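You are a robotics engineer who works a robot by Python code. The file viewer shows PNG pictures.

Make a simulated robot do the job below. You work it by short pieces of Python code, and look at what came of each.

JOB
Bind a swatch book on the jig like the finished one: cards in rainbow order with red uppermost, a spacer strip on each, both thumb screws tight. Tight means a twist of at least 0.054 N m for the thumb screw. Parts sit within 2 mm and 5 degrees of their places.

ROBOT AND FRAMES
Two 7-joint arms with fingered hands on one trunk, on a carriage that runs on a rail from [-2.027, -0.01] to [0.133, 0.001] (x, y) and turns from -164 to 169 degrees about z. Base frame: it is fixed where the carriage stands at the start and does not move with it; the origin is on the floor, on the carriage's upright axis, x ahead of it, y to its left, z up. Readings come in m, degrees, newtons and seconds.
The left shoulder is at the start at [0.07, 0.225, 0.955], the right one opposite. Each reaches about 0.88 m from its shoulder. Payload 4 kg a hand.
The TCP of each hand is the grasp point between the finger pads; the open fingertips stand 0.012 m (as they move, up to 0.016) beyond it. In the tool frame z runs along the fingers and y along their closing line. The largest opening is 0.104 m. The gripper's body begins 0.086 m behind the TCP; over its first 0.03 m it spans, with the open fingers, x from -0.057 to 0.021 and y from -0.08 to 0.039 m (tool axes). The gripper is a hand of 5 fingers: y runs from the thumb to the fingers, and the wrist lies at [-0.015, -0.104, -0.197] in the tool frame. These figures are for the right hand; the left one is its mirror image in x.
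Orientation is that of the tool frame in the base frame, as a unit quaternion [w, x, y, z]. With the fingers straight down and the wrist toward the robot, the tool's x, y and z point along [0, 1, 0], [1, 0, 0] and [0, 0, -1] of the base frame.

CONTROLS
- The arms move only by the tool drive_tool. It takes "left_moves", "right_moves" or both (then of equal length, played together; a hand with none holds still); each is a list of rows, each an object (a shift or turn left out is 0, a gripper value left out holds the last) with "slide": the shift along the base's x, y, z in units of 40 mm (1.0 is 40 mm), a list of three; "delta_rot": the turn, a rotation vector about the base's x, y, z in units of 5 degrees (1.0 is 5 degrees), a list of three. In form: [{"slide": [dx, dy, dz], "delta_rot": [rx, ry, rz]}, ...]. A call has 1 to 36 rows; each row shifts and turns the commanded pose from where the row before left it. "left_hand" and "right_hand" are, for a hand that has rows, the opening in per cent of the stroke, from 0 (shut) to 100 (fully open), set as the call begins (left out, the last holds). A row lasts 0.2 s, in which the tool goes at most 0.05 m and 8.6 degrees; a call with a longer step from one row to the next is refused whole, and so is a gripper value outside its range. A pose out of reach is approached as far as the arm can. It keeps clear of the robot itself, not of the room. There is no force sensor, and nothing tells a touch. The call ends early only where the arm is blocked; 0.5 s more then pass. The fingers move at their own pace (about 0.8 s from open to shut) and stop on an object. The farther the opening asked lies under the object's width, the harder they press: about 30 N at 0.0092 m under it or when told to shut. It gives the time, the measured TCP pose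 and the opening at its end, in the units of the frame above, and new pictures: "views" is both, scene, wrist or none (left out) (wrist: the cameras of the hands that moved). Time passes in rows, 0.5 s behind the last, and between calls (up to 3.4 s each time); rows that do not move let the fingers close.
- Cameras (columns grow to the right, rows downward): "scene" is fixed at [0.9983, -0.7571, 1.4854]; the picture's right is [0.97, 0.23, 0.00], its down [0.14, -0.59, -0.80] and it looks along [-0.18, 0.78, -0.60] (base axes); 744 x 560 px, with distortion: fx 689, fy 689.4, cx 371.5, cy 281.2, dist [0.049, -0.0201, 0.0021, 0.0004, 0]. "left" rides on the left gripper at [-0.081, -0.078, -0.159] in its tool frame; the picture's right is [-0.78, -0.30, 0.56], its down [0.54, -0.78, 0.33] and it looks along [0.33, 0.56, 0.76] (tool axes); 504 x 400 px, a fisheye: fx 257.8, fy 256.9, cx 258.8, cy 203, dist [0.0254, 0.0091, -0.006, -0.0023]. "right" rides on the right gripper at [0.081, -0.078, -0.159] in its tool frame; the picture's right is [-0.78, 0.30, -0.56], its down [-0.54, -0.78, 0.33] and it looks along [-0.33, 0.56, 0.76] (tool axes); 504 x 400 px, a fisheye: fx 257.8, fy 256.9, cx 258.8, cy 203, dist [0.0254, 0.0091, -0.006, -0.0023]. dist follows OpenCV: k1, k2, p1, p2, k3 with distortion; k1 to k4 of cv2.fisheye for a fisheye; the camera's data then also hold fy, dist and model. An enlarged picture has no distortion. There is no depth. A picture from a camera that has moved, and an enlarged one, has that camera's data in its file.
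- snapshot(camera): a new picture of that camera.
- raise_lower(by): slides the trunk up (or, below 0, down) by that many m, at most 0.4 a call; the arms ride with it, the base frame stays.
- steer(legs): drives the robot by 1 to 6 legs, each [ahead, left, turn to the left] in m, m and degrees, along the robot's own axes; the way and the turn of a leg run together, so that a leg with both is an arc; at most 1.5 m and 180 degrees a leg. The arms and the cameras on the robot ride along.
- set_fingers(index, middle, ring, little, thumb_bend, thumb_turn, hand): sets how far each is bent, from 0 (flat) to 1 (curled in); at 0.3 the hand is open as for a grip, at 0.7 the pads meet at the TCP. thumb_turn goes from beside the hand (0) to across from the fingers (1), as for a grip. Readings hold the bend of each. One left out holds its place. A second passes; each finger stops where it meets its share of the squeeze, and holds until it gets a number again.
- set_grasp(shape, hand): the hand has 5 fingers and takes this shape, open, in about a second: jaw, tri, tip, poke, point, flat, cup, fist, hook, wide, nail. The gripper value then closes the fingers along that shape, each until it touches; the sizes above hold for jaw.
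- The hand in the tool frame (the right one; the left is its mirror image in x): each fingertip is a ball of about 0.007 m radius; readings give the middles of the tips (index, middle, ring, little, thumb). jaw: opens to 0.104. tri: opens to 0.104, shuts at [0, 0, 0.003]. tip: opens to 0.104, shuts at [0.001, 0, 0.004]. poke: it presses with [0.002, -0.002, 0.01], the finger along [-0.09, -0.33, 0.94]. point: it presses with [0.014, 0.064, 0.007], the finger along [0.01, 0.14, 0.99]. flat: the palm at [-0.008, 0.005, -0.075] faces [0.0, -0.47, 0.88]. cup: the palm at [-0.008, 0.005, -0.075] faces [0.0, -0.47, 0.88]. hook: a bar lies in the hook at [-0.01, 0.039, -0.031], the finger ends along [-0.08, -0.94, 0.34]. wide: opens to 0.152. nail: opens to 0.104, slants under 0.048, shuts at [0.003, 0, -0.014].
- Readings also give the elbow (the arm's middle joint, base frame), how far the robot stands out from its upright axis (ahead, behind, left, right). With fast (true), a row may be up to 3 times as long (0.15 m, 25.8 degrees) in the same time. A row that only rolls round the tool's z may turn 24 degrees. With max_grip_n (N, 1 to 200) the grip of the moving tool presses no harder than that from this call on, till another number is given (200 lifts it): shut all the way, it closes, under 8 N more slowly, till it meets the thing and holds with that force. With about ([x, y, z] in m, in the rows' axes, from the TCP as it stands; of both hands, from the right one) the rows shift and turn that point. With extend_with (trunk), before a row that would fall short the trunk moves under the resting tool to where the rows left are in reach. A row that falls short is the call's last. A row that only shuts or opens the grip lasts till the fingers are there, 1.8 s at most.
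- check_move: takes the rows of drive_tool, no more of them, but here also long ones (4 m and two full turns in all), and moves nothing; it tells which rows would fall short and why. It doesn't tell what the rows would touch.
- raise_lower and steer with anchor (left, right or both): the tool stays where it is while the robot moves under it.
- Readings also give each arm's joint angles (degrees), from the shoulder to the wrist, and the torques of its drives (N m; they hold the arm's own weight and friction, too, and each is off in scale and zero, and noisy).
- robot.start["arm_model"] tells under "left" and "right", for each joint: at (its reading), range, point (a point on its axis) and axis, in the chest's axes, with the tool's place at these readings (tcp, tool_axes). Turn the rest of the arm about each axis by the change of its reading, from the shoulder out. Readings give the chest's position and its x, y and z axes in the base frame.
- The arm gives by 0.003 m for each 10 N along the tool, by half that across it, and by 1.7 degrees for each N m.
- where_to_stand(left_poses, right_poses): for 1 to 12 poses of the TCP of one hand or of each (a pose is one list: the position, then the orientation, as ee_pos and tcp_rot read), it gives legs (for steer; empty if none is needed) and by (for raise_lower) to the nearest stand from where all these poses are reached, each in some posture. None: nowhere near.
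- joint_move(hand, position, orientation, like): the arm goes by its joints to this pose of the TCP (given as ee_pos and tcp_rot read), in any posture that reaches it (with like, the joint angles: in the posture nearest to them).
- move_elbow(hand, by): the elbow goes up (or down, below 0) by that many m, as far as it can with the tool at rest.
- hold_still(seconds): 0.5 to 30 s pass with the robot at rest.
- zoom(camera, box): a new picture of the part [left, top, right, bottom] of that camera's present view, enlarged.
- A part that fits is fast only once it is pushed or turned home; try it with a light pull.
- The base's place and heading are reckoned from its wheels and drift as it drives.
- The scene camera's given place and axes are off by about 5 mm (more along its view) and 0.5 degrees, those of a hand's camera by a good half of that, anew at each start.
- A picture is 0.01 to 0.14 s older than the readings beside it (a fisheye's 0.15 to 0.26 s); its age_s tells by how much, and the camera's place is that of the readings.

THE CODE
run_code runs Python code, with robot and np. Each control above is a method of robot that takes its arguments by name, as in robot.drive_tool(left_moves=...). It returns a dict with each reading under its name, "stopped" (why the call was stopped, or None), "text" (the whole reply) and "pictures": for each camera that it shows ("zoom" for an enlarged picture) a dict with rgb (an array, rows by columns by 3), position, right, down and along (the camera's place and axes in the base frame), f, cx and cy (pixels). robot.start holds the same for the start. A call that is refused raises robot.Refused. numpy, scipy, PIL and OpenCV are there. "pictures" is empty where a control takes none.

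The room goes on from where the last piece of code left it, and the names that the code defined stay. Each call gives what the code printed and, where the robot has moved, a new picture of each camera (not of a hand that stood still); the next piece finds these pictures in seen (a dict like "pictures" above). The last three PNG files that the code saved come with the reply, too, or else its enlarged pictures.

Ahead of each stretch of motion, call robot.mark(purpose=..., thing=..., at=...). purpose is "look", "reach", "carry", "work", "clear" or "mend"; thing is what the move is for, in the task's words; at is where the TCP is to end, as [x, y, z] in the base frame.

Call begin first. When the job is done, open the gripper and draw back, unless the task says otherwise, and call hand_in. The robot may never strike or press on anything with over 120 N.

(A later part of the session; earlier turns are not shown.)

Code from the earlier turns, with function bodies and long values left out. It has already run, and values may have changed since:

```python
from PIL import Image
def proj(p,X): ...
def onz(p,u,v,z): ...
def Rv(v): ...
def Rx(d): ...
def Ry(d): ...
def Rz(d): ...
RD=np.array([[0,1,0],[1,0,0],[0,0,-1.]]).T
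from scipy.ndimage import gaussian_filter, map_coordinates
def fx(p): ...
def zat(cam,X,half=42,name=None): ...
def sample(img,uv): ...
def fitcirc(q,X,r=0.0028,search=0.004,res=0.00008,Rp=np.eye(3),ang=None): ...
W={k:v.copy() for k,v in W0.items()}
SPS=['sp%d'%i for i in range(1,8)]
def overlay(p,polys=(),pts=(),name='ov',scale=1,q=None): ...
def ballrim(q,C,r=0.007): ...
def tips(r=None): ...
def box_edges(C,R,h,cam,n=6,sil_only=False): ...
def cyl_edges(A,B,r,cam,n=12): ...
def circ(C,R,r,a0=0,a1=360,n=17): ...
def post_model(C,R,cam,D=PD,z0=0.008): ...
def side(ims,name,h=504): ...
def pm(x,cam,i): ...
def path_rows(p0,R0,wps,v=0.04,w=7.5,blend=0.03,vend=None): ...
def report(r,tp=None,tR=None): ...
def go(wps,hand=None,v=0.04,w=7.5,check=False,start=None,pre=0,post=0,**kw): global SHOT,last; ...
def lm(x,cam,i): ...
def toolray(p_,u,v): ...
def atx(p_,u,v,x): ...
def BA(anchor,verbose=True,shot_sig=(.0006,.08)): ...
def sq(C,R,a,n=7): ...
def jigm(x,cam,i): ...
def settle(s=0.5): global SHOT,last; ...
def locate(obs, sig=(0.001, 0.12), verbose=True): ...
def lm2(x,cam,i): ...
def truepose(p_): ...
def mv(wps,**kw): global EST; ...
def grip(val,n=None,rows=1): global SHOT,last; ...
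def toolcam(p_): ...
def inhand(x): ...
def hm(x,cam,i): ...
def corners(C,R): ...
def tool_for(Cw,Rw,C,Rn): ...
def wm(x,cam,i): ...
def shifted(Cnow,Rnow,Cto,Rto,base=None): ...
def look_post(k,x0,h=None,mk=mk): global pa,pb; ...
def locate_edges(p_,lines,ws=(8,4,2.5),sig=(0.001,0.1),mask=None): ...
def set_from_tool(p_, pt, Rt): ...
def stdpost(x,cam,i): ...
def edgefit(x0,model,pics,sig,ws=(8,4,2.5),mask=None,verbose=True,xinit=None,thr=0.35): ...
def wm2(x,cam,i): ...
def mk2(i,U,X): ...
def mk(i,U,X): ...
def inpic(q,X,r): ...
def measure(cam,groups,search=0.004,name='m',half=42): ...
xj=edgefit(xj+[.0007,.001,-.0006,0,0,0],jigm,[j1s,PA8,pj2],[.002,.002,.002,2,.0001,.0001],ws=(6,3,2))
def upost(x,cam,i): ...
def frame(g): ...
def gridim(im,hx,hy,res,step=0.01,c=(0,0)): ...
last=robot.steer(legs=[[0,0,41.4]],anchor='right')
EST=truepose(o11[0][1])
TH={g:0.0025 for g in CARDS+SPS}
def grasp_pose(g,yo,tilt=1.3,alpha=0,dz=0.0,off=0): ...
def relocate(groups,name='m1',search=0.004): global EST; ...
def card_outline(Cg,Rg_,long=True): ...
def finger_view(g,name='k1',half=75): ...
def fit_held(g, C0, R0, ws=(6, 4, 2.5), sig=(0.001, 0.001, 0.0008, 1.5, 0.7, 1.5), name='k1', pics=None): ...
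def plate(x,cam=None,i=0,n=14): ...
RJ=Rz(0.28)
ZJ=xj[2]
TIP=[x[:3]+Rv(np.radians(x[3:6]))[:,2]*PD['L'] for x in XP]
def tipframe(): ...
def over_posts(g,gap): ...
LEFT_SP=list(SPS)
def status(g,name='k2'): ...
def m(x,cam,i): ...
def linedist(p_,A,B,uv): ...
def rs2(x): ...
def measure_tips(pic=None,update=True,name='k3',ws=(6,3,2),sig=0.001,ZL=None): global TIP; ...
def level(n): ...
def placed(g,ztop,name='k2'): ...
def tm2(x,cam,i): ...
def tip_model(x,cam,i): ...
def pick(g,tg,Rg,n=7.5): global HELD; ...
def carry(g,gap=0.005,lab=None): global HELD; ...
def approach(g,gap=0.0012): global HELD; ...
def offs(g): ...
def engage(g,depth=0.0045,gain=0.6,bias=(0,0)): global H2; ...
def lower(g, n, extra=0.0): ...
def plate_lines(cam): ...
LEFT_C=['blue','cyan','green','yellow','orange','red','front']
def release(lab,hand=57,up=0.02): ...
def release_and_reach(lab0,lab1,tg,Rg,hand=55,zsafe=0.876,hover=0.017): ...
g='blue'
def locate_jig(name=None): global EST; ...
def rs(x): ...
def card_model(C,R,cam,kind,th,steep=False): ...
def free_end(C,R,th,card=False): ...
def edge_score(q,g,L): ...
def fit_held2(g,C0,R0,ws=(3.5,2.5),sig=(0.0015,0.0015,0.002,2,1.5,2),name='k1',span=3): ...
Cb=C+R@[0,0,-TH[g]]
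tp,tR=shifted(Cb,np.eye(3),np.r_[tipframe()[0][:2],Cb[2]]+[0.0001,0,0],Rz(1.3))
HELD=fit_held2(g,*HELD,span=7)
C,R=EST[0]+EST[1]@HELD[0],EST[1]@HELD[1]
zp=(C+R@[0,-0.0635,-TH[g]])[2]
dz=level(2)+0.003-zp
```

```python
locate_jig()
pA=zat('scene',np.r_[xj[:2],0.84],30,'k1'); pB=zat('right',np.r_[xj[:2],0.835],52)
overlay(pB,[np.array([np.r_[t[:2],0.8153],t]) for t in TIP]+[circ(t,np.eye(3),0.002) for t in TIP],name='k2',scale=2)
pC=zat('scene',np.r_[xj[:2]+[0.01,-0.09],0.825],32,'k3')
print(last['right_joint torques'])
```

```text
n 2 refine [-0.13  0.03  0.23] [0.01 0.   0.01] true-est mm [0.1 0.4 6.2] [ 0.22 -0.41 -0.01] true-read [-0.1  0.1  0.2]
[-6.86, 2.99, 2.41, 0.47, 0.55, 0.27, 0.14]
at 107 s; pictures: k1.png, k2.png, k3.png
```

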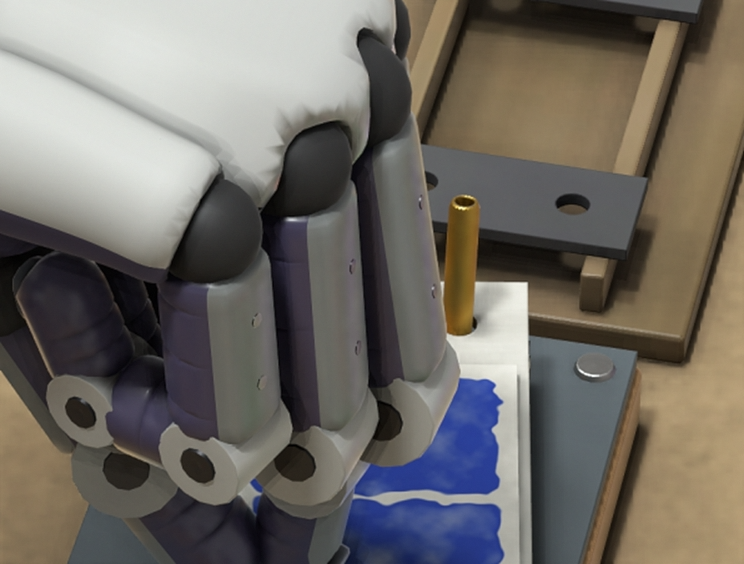

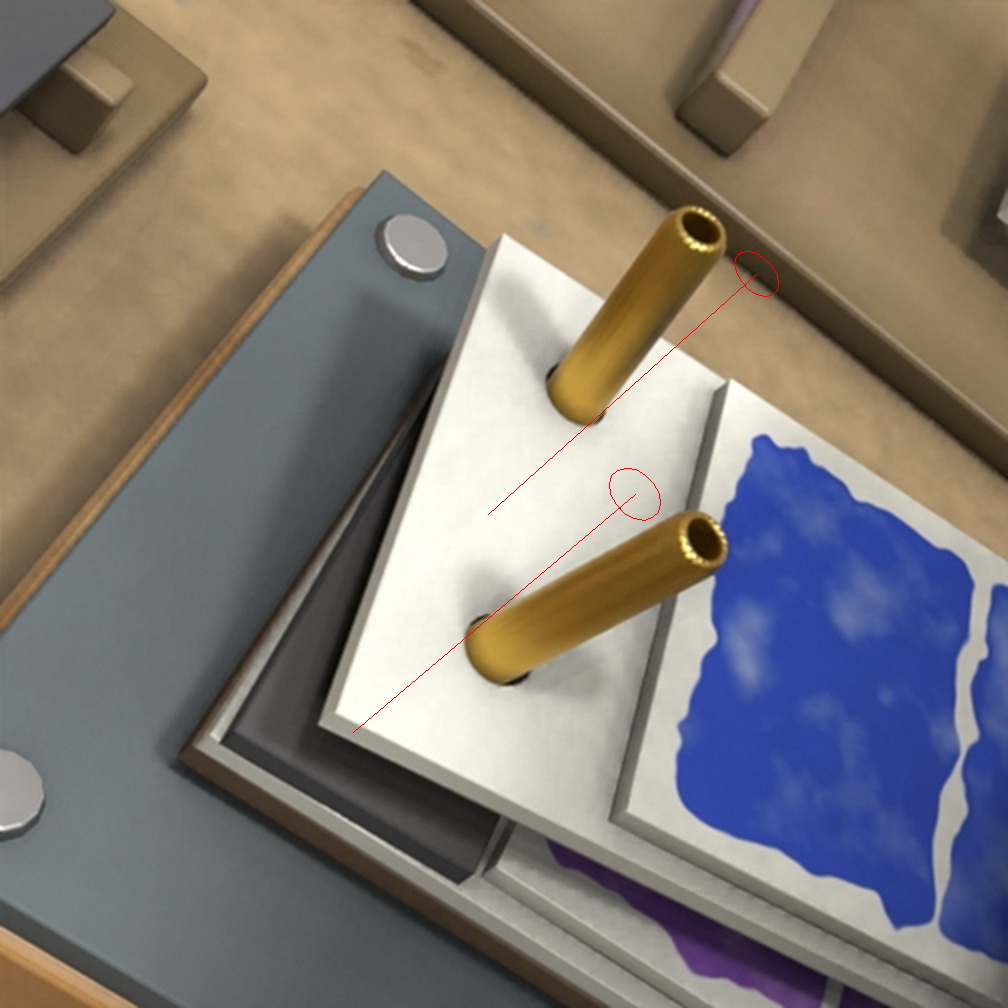

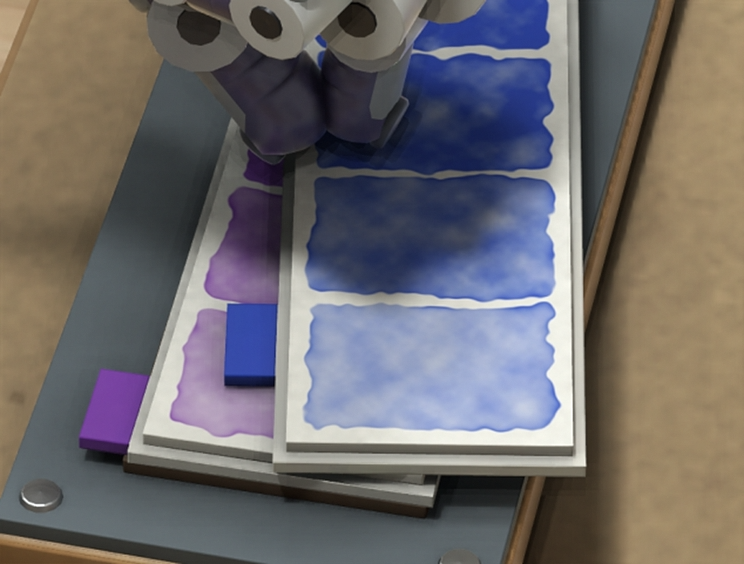

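```python
robot.mark(purpose='mend',thing='blue card',at=(EST[0]+[0,0,0.012]).round(4).tolist())
EST=(EST[0]-[0,0,0.006],EST[1])
mv([(EST[0]+[0,0,0.009],None,0.003),(EST[0]+[0,0,0.019],None,0.005)],post=1); settle()
locate_jig()
pB=zat('right',np.r_[xj[:2],0.835],52)
overlay(pB,[np.array([np.r_[t[:2],0.8153],t]) for t in TIP]+[circ(t,np.eye(3),0.002) for t in TIP],name='k2',scale=1.5)
pC=zat('scene',np.r_[xj[:2]+[0.01,-0.09],0.825],32,'k3')
```

```text
t108.3 pos [ 0.8433 -0.0332  0.8557] err mm [2.8 0.1 1.2] deg [-0.09  0.2  -0.04] w 0.0 stopped None 
 q [63.4, 140.1, -69.6, 125.6, -122.9, 62.0, -109.3] chest z 0.9508 tips [0.0027, 0.003, 0.0043] [-0.0007, -0.0068, 0.0019]
n 2 refine [-0.08 -0.04  0.17] [0.01 0.   0.03] true-est mm [ 0.3  0.3 -0.2] [-0.11  0.48 -0.  ] true-read [-2.5  0.2 -1.3]
at 109 s; pictures: scene, right, k2.png, k3.png
```

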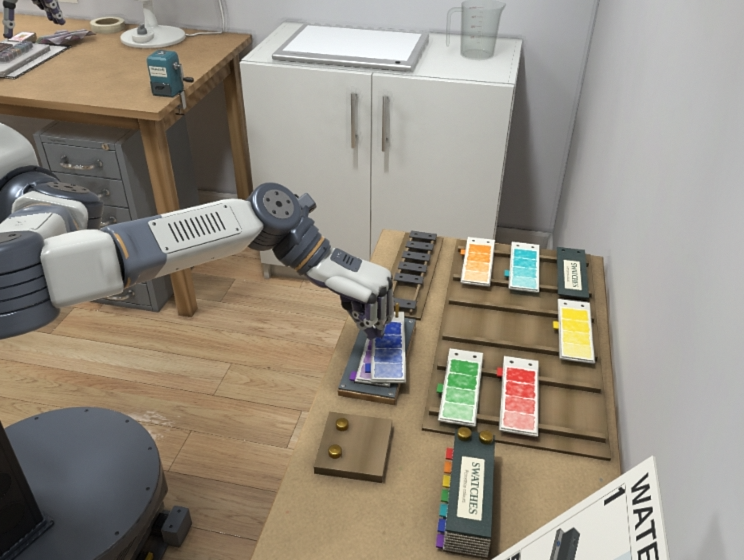

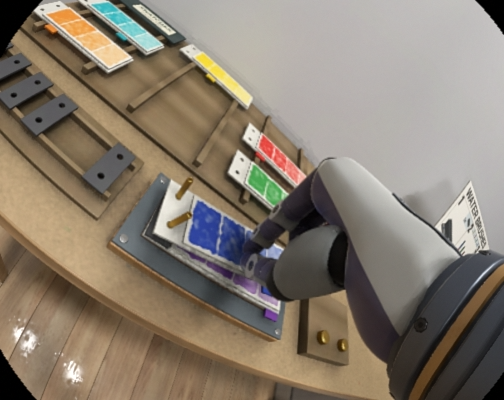

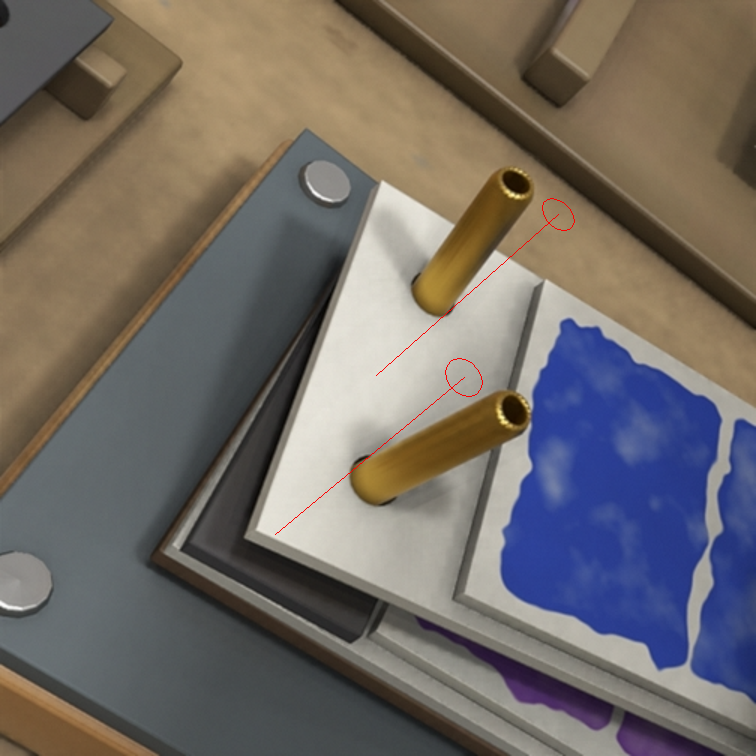

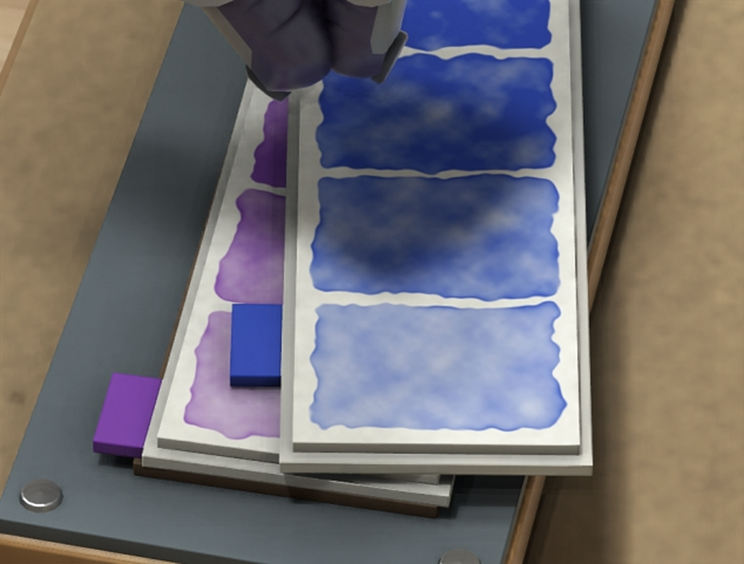

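```python
Rq=RJ@Ry(-1.3)@RD; cq=np.r_[xj[:2],0]+RJ@[0.009,-0.079,0]
robot.mark(purpose='mend',thing='blue card',at=[round(cq[0]-0.023,4),round(cq[1],4),0.8285])
mv([(EST[0]+[0.002,-0.004,0.004],None,0.008),(np.r_[cq[:2],0.853],Rq,0.008)],hand=77,w=4,post=1); settle()
locate_jig()
T=EST[0]+(np.array(last['right_fingertips'])+[0,0.0008,0])@EST[1].T; print([(RJ.T@(T[i]-xj[:3]))*1e3 for i in(0,4)])
pC=zat('scene',np.r_[xj[:2]+[0.01,-0.09],0.83],40)
for uv in ((0,0),): pass
overlay(pC,[ballrim(fx(pC),T[0],.007),ballrim(fx(pC),T[4],.008),ballrim(fx(pC),np.r_[T[0][:2],0.825],.007),ballrim(fx(pC),np.r_[T[4][:2],0.825],.008)]+card_outline(np.r_[xj[:2],level(3)],RJ),name='k1');
```

```text
t110.4 pos [ 0.855  -0.0478  0.8526] err mm [ 0.3 -0.  -0.4] deg [ 0.16 -0.16 -0.28] w 0.0796 stopped None 
 q [64.2, 138.1, -68.7, 113.1, -103.1, 61.8, -122.1] chest z 0.9537 tips [0.0, 0.0473, 0.0037] [-0.0001, -0.0479, 0.0031]
n 2 refine [-0.06 -0.05  0.05] [ 0. -0. -0.] true-est mm [-0.4 -0.   0.5] [ 0.08 -0.15 -0.3 ] true-read [-0.6 -0.   0.7]
[array([ 56.8207, -79.2812,  35.7807]), array([-38.3683, -78.8752,  33.9786])]
at 111 s; pictures: scene, right, k1.png
```

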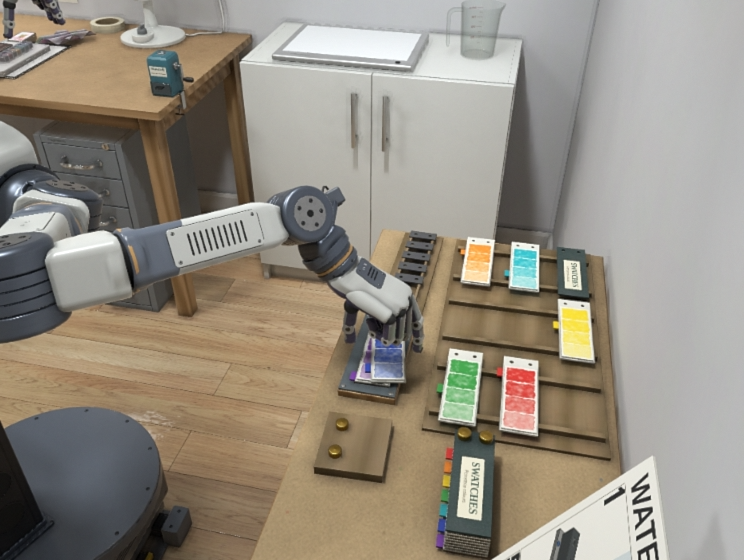

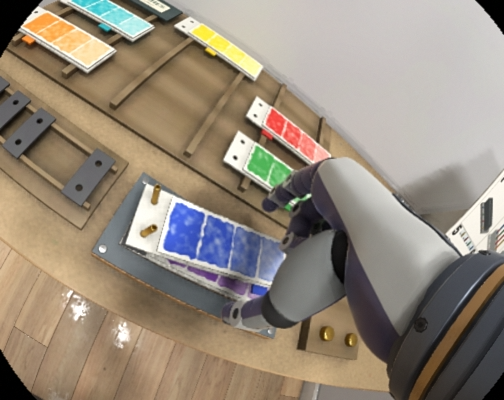

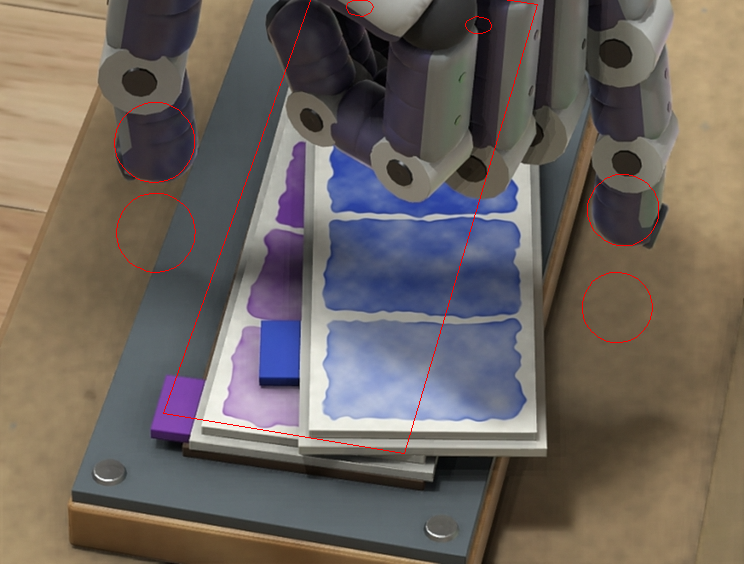

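```python
Rq=RJ@RD; p0=EST[0].copy()
a=np.r_[p0[:2]+[-0.003,0],0.8292]; b=a+[-0.0215,0,0]
mv([(a+[0,0,0.006],Rq,0.008),(a+[-0.002,0,0],Rq,0.005),(b,Rq,0.0025)],post=1); settle()
locate_jig()
T=EST[0]+(np.array(last['right_fingertips'])+[0,0.0008,0])@EST[1].T; print([(RJ.T@(T[i]-xj[:3]))*1e3 for i in(0,4)])
pB=zat('right',np.r_[xj[:2],0.835],52)
overlay(pB,[np.array([np.r_[t[:2],0.8153],t]) for t in TIP]+[circ(t,np.eye(3),0.002) for t in TIP]+card_outline(np.r_[xj[:2],level(3)],RJ),name='k2',scale=1.5)
pC=zat('scene',np.r_[xj[:2]+[0.0,-0.10],0.825],32); overlay(pC,card_outline(np.r_[xj[:2],level(3)],RJ),name='k1');
```

```text
t113.7 pos [ 0.8322 -0.0477  0.8299] err mm [2.4 0.1 0.7] deg [-0.16 -0.49 -0.04] w 0.0796 stopped None 
 q [64.5, 140.2, -72.3, 118.3, -105.2, 60.1, -118.7] chest z 0.9537 tips [0.0, 0.0473, 0.0037] [-0.0001, -0.0479, 0.0031]
n 2 refine [-0.08 -0.09  0.13] [ 0.   -0.    0.05] true-est mm [ 0.8 -0.6  0.7] [-0.12 -0.26 -0.12] true-read [-0.1 -0.5 -0.8]
[array([ 33.0091, -79.6118,  11.1808]), array([-62.1998, -79.5167,  11.3622])]
at 114 s; pictures: scene, right, k2.png, k1.png
```

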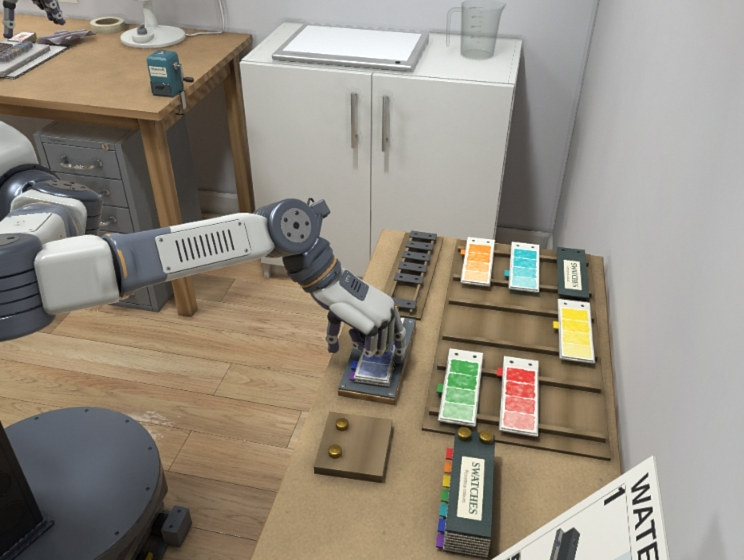

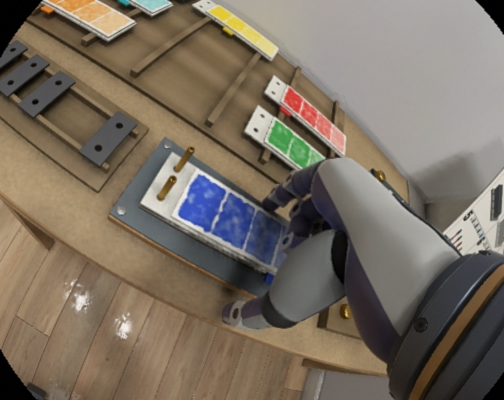

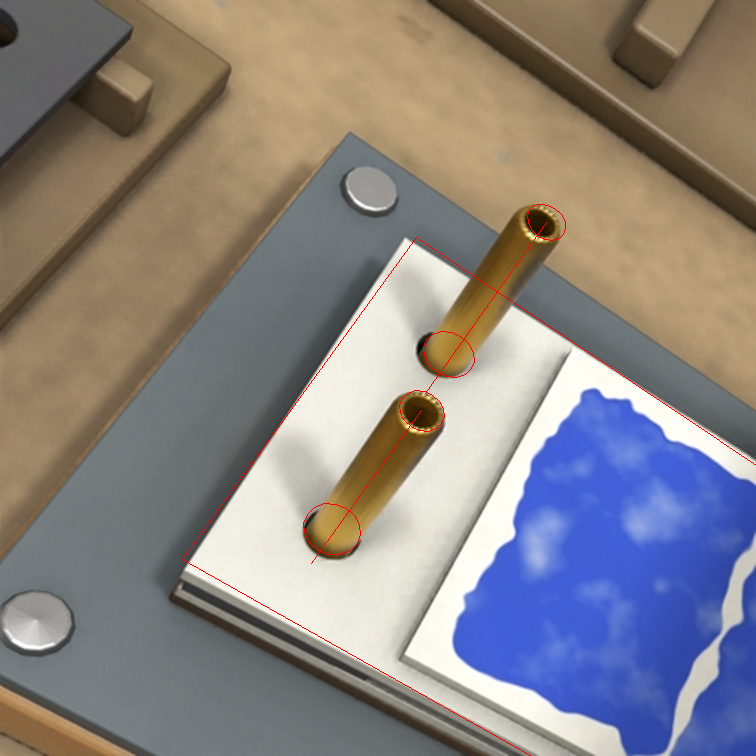

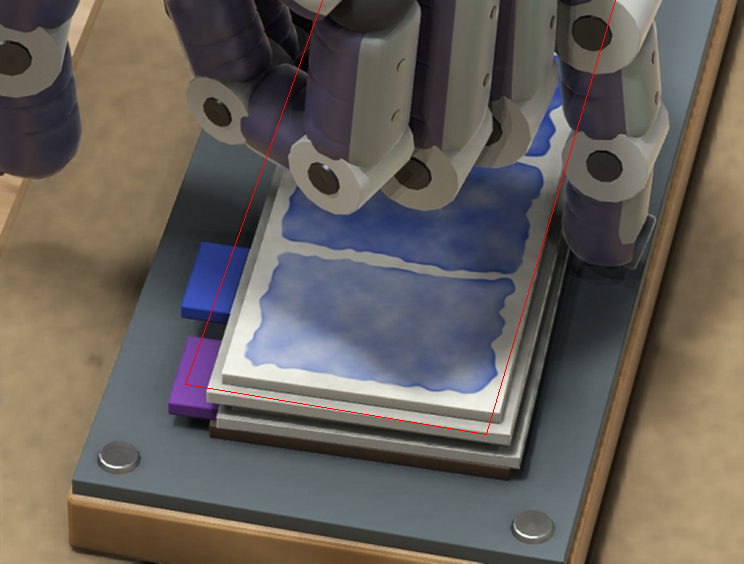

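```python
Ti=T[0].copy()
def at_index(x,y,z): return EST0+(xj[:3]*[1,1,0]+RJ@[x,y,0]+[0,0,z]-Ti)
EST0=EST[0].copy()
wps=[(at_index(0.0375,-0.085,0.8265),Rq,0.004),(at_index(0.039,-0.116,0.8245),Rq,0.01),(at_index(0.037,-0.117,0.8232),Rq,0.002),(at_index(0.0306,-0.117,0.8232),Rq,0.0016)]
robot.mark(purpose='mend',thing='blue card',at=wps[-1][0].round(4).tolist())
mv(wps,post=1); settle()
locate_jig()
T=EST[0]+(np.array(last['right_fingertips'])+[0,0.0008,0])@EST[1].T; print([(RJ.T@(T[i]-xj[:3]))*1e3 for i in(0,4)])
pB=zat('right',np.r_[xj[:2],0.835],52)
overlay(pB,[np.array([np.r_[t[:2],0.8153],t]) for t in TIP]+[circ(t,np.eye(3),0.002) for t in TIP]+card_outline(np.r_[xj[:2],level(3)],RJ),name='k2',scale=1.5)
def endview(ns,name='k1'):
    pC=zat('scene',np.r_[xj[:2]+[0.0,-0.12],0.825],24)
    overlay(pC,[np.array([np.r_[xj[:2],level(n)]+RJ@[s*0.024,-0.13,0] for s in(-1,1)]) for n in ns]+[np.array([np.r_[xj[:2],z]+RJ@[s*0.024,-0.13,0] for z in(ZJ,level(max(ns)))]) for s in(-1,1)],name=name,scale=1.5)
endview([0,1,3])
```

```text
t117.0 pos [ 0.8291 -0.0848  0.8273] err mm [0.7 1.  0.6] deg [ 0.32  0.16 -0.12] w 0.0797 stopped None 
 q [67.3, 144.6, -75.9, 116.9, -102.7, 57.3, -125.6] chest z 0.9537 tips [0.0, 0.0473, 0.0037] [-0.0001, -0.0479, 0.0031]
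n 2 refine [0.   0.1  0.22] [0.01 0.   0.01] true-est mm [-0.4  0.1 -0.3] [ 0.26  0.33 -0.01] true-read [-1.1 -0.8 -0.9]
[array([  30.1739, -116.7668,    7.1552]), array([ -65.0197, -116.8472,    8.2984])]
at 118 s; pictures: scene, right, k2.png, k1.png
```

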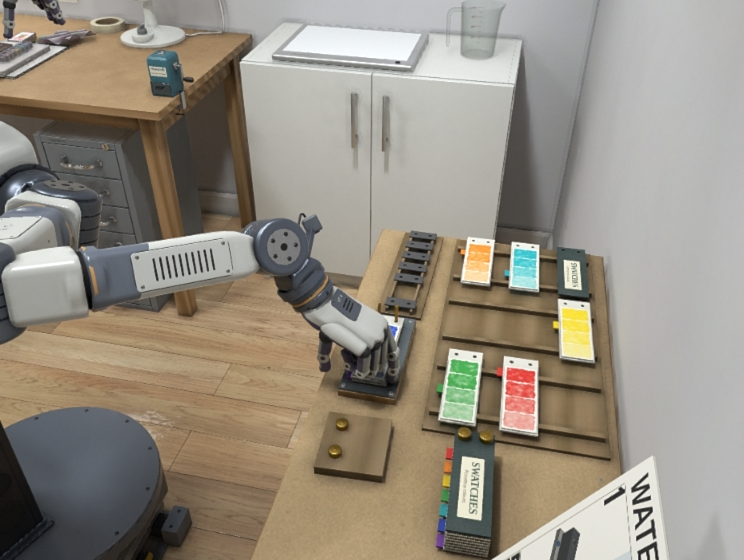

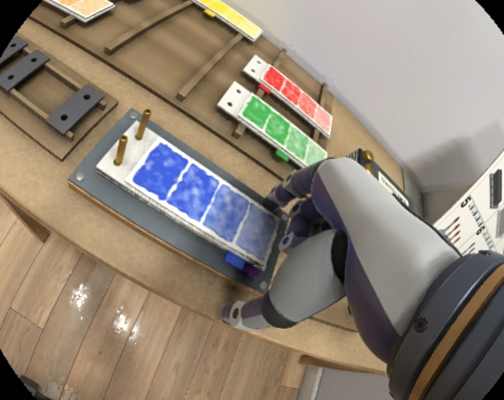

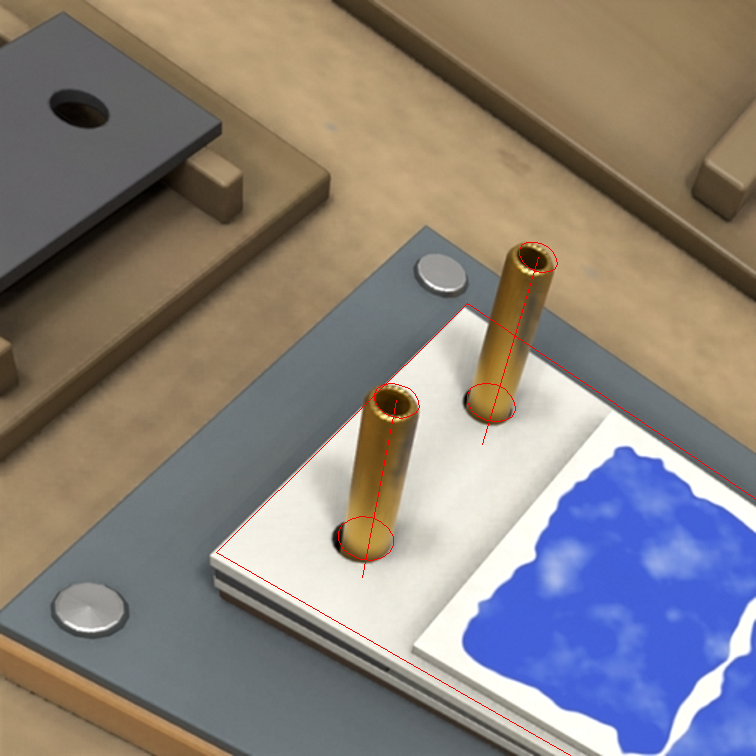

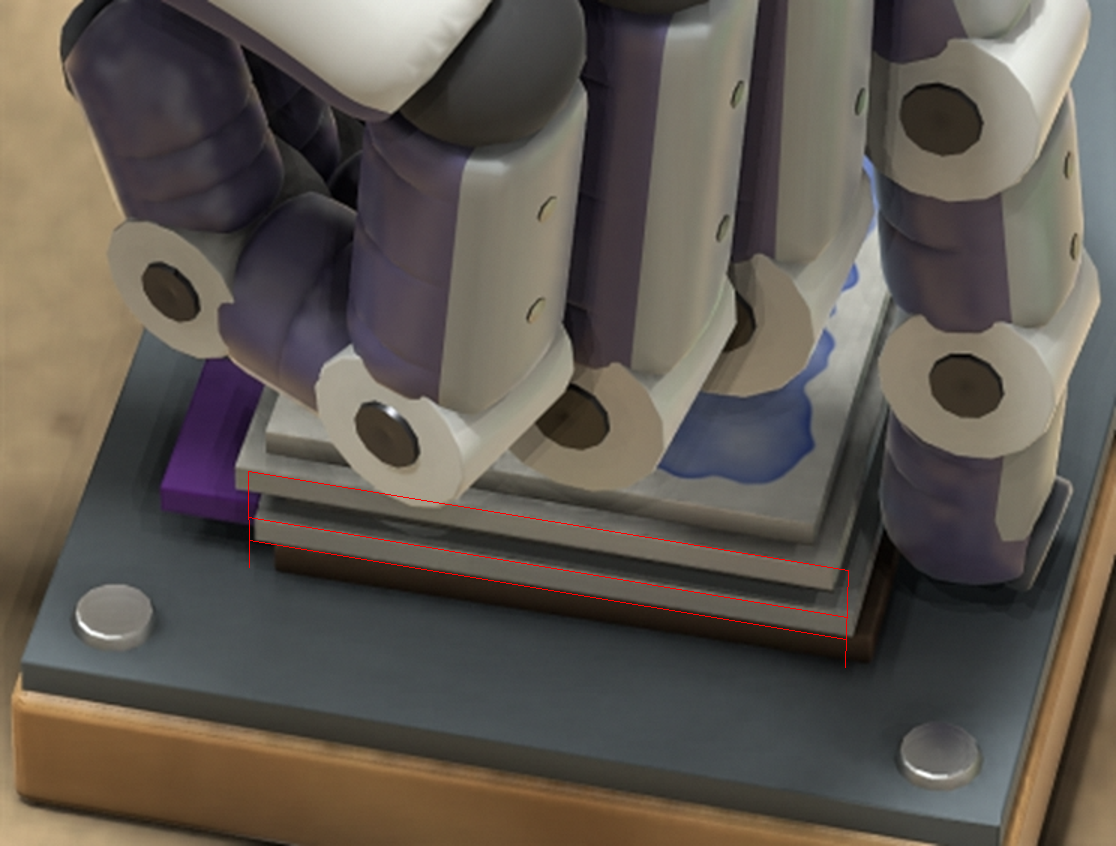

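```python
def remeasure(groups):
    for g_ in groups:
        o=measure('scene',[g_],0.002,None,half=24)
        if len(o)!=2: print(g_,'not seen'); continue
        new={k:onz(fx(p_),u,v,W[k][2]) for k,p_,u,v in o}; d=np.array([new[k]-W[k] for k in new])
        if abs(np.linalg.norm(new[g_+'L']-new[g_+'R'])-0.026)>0.0003: print(g_,'odd'); continue
        if np.abs(d).max()>0.00012: print(g_,'moved',(d[:,:2]*1e3).round(2).tolist())
        W.update(new)
remeasure(LEFT_SP+LEFT_C)
g='sp3'; tg,Rg=grasp_pose(g,-0.004,alpha=6,dz=0.0)
robot.mark(purpose='reach',thing='spacer strip',at=tg.round(4).tolist())
p0=EST[0]
mv([(p0+[0.004,0,0.004],None,0.005),(p0+[0.010,0.01,0.03],None,0.02),(np.r_[0.845,-0.04,0.876],None),(np.r_[tg[0],tg[1]-0.02,0.874],Rg),(tg+[0,0,0.025],Rg,0.02),(tg+[0,0,0.017],Rg,0.008)],hand=None,post=0,check=True)
```

```text
sp1 moved [[-0.36, 0.06], [-0.37, 0.02]]
sp3 moved [[-0.38, -0.02], [-0.33, -0.06]]
sp4 moved [[-0.38, -0.08], [-0.39, -0.1]]
sp5 moved [[-0.37, 0.0], [-0.38, -0.05]]
sp6 moved [[-0.35, -0.13], [-0.37, -0.2]]
sp7 moved [[-0.14, -0.12], [-0.15, -0.17]]
cyan moved [[0.03, -0.19], [0.02, -0.16]]
orange moved [[0.04, -0.15], [0.02, -0.16]]
12 every row is in reach
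right fingertips at the last pose, as now bent (base frame): [[0.901, 0.154, 0.833], [0.849, 0.141, 0.882], [0.846, 0.123, 0.887], [0.844, 0.111, 0.893], [0.806, 0.154, 0.831]]
at 118 s; pictures: scene, 733_zoom.png, 734_zoom.png, 735_zoom.png
```

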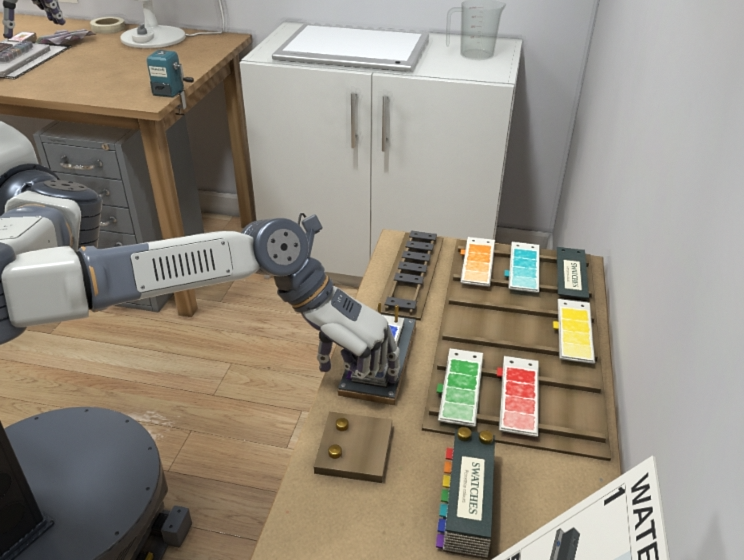

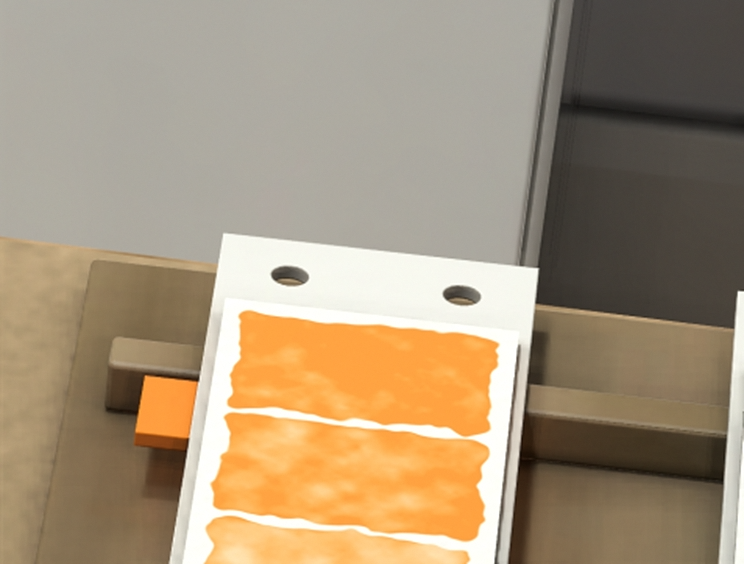

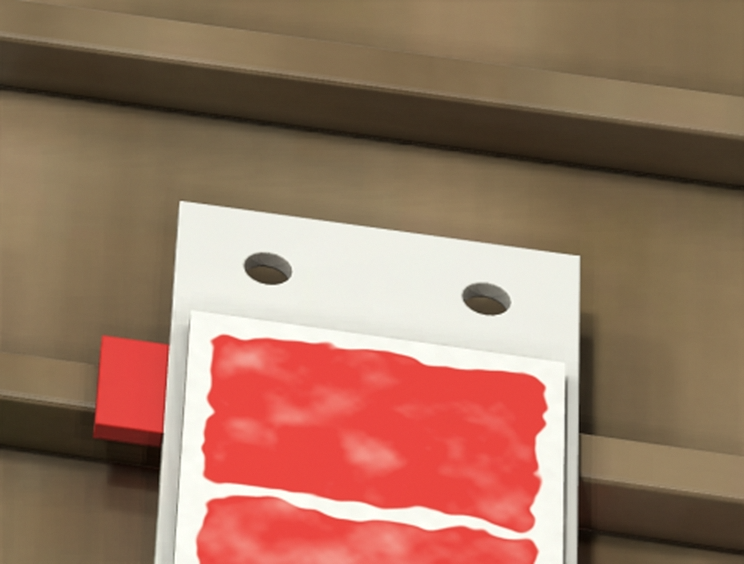

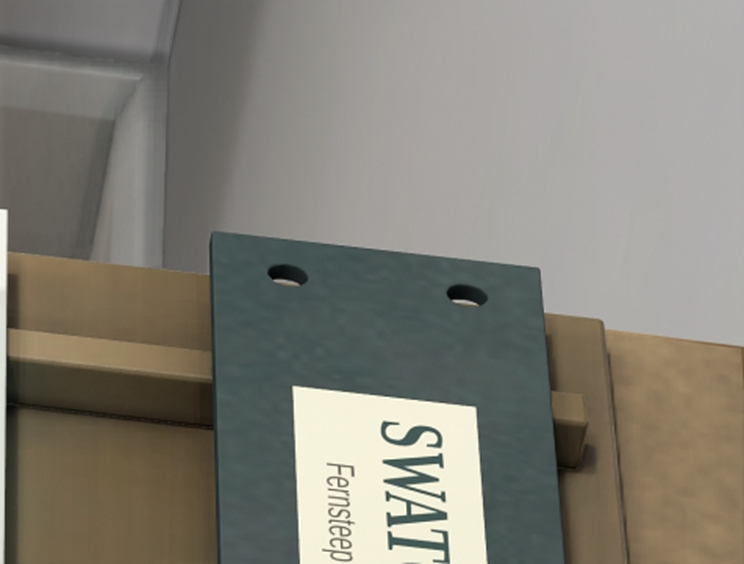

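```python
robot.mark(purpose='clear',thing='blue card',at=(p0+[0.012,0.008,0.026]).round(4).tolist())
mv([(p0+[0.004,0,0.004],None,0.005),(p0+[0.012,0.008,0.026],None,0.02)])
robot.mark(purpose='reach',thing='spacer strip',at=tg.round(4).tolist())
mv([(np.r_[0.845,-0.04,0.876],None),(np.r_[tg[0],tg[1]-0.02,0.874],Rg),(tg+[0,0,0.025],Rg,0.02),(tg+[0,0,0.017],Rg,0.008)],hand=55,post=1); settle()
relocate(LEFT_SP[1:5]+['orange','cyan','yellow'],name=None); finger_view(g)
placed('blue',level(3),name='k2'); measure_tips()
```

```text
t118.7 pos [ 0.8413 -0.0783  0.8524] err mm [ 1.3 -0.6  0. ] deg [ 0.06 -0.17 -0.11] w 0.0797 stopped None 
 q [65.8, 142.8, -70.7, 113.6, -99.2, 60.6, -127.8] chest z 0.9536 tips [0.0, 0.0473, 0.0037] [-0.0001, -0.0479, 0.0031]
t121.1 pos [0.8537 0.1529 0.8341] err mm [ 0.2  0.2 -1.5] deg [-0.33 -0.32  0.23] w 0.0562 stopped None 
 q [46.0, 112.4, -46.6, 110.8, -112.5, 73.0, -96.4] chest z 0.9526 tips [-0.0002, 0.0364, 0.0038] [0.0, -0.0359, 0.0023]
shot corr world mm [-0.04 -2.79  1.02] deg [-0.05  0.04 -0.02] rms 0.67
n 14 true-est mm [-0.5 -0.5 -0.4] [-0.3  -0.1   0.34] true-read [-1.1 -0.7  0.2]
edges [(44, 45), (34, 34)] med 0.28
placed blue shift mm [-0.43 -0.04  0.14] yaw -0.36 centre shift [-0.8  -0.04]
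tips vs pockets mm [array([-0.01,  0.02]), array([-0.22,  0.23])] moved [array([-0.29,  0.35]), array([-0.52,  0.56])]
at 122 s; pictures: scene, right, k1.png, k2.png, k3.png
```

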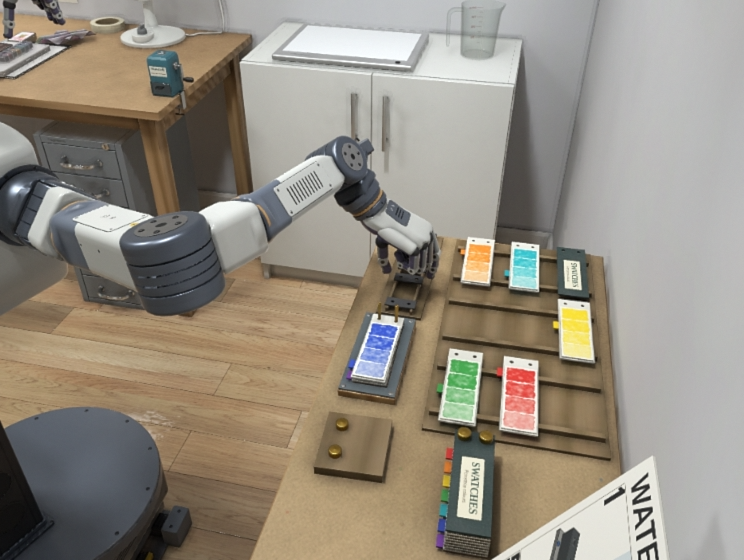

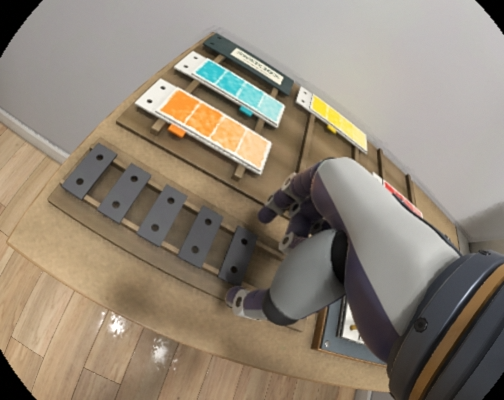

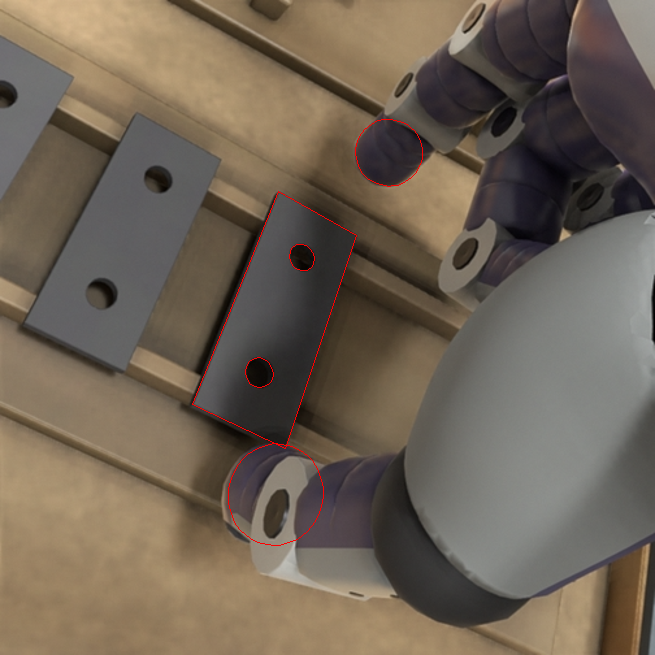

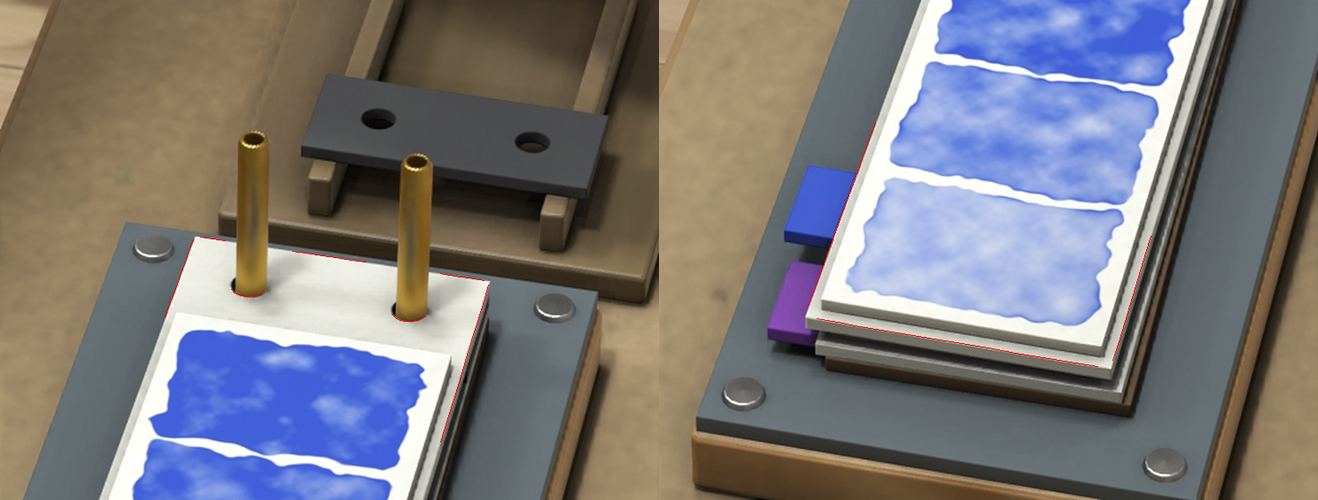

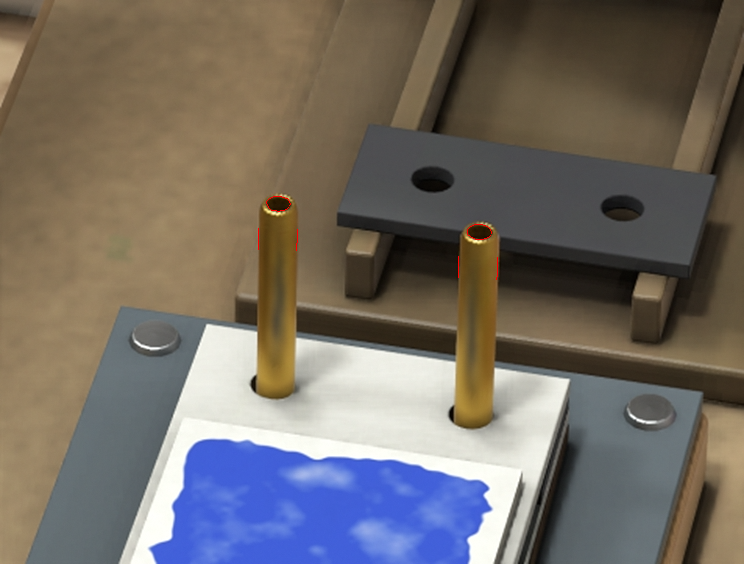

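```python
def down(g,tg,Rg,groups,tol=0.0008):
    mv([(tg+[0,0,0.011],Rg,0.007),(tg,Rg,0.006)],post=0); settle()
    relocate(groups,name=None); e=EST[0]-tg
    if abs(e[2])>tol or abs(e[0])>0.0015:
        mv([(EST[0]-e*0.7,None,0.002)]); settle(); relocate(groups,name=None)
    Cg,Rg_=frame(g); T=EST[0]+(np.array([[0,0.036,0.0039],[0,-0.036,0.0029]])+[0.0004,0.0008,0])@EST[1].T
    print('balls in part frame mm',[(Rg_.T@(t-Cg)*1e3+[0,0,TH[g]*500]).round(1) for t in T])
def close(g,n=7.5):
    global HELD
    grip(0,n); Cg,Rg_=frame(g); HELD=(EST[1].T@(Cg-EST[0]),EST[1].T@Rg_)
    assert last['right_width']>0.039
down(g,tg,Rg,LEFT_SP[1:5]+['orange','cyan']); LEFT_SP.remove(g); close(g); carry(g,lab='spacer strip')
```

```text
t122.8 pos [0.8556 0.1529 0.8191] err mm [2.1 0.2 0.5] deg [ 0.25 -0.21 -0.33] w 0.0562 stopped None 
 q [45.6, 112.2, -49.0, 111.2, -114.0, 70.6, -94.0] chest z 0.9526 tips [-0.0002, 0.0364, 0.0038] [0.0, -0.0359, 0.0023]
shot corr world mm [-0.24 -1.27 -0.75] deg [ 0.04  0.04 -0.03] rms 0.57
n 12 true-est mm [ 1.  -0.2 -0.4] [ 0.24  0.01 -0.2 ] true-read [-1.2 -0.3 -0.6]
balls in part frame mm [array([37. , -4.3, -0.2]), array([-35. ,  -4. ,  -0.9])]
t124.9 pos [0.8557 0.1529 0.8188] err mm [1.2 0.3 0.6] deg [ 0.01 -0.22 -0.13] w 0.0429 stopped None 
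 q [45.5, 112.2, -49.1, 111.2, -114.0, 70.7, -93.9] chest z 0.9526 tips [0.0003, 0.0261, 0.0035] [0.0002, -0.0331, 0.0032]
t127.1 pos [0.8452 0.0272 0.8656] err mm [-0.2  0.8  1.1] deg [-0.08 -0.36 -0.09] w 0.0417 stopped None 
 q [60.4, 132.8, -62.1, 115.6, -102.6, 62.4, -111.8] chest z 0.9544 tips [0.0003, 0.0261, 0.0035] [-0.0004, -0.0319, 0.0027]
n 2 refine [ 0.01  0.04 -0.02] [ 0.   -0.    0.03] true-est mm [-0.7  0.1  0.8] [-0.06 -0.13  0.08] true-read [-0.5 -0.9 -0.5]
edges [(69, 70), (26, 38)] med 0.31
held: pitch seen 26.03 shift mm [-0.74  0.36  0.66] deg [ 0.32  0.44 -1.38]
hole bottom - tip mm [-1.53  0.71  6.52] [-1.32  0.12  6.37] tilt [ 0.26  0.32 -1.3 ]
at 128 s; pictures: scene, right, k1.png, k2.png
```

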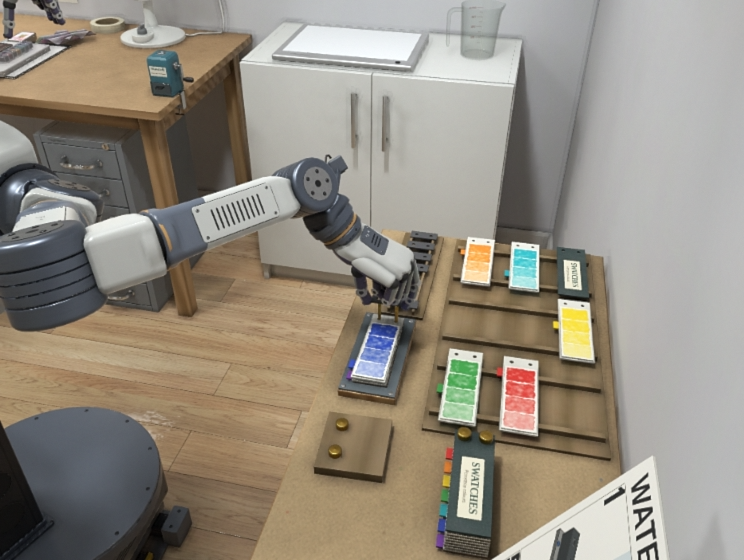

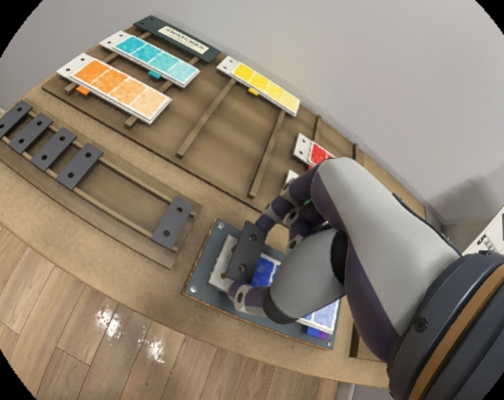

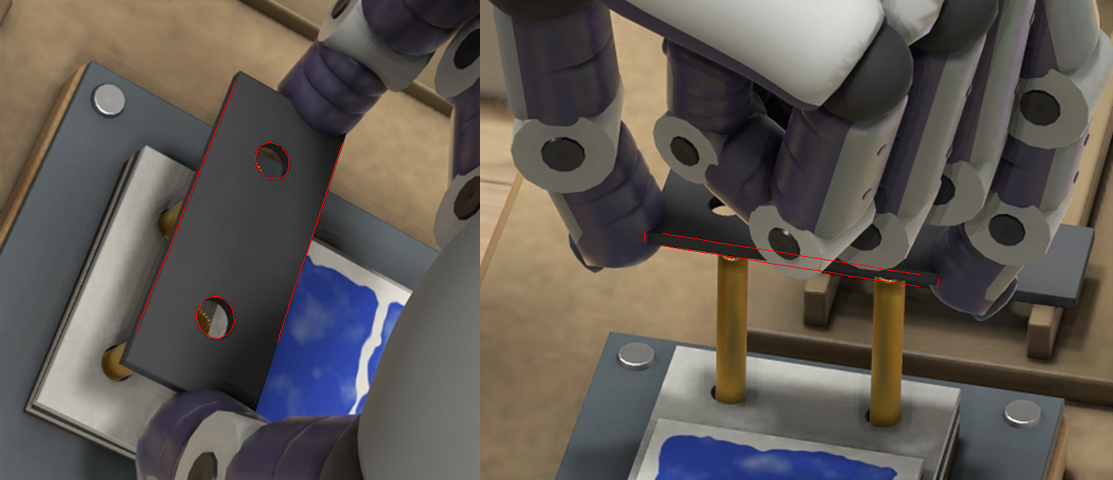

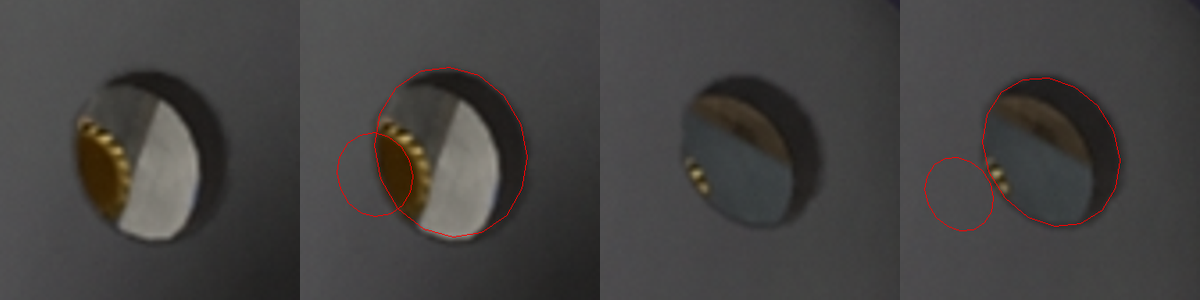

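```python
p_=zat('right',[0.855,0.19,0.815],110)
overlay(p_,sum([card_outline(*frame(s),long=False) for s in SPS],[]),name='k1',scale=2)
p_=zat('right',[0.855,0.115,0.815],55); overlay(p_,sum([card_outline(*frame(s),long=False) for s in SPS],[]),name='k2',scale=1.6)
for s in LEFT_SP:
    o=measure('right',[s],0.007,None)
    print(s,[((onz(fx(p_),u,v,W[k][2])-W[k])[:2]*1e3).round(1) for k,p_,u,v in o])
```

```text
sp1 [array([3.3, 0.7]), array([3.3, 1. ])]
sp4 [array([2.7, 0.7]), array([2.8, 0.8])]
sp5 [array([2.3, 0.4]), array([2.3, 0.5])]
sp6 [array([2. , 0.4]), array([2. , 0.7])]
sp7 []
at 128 s; pictures: k1.png, k2.png
```

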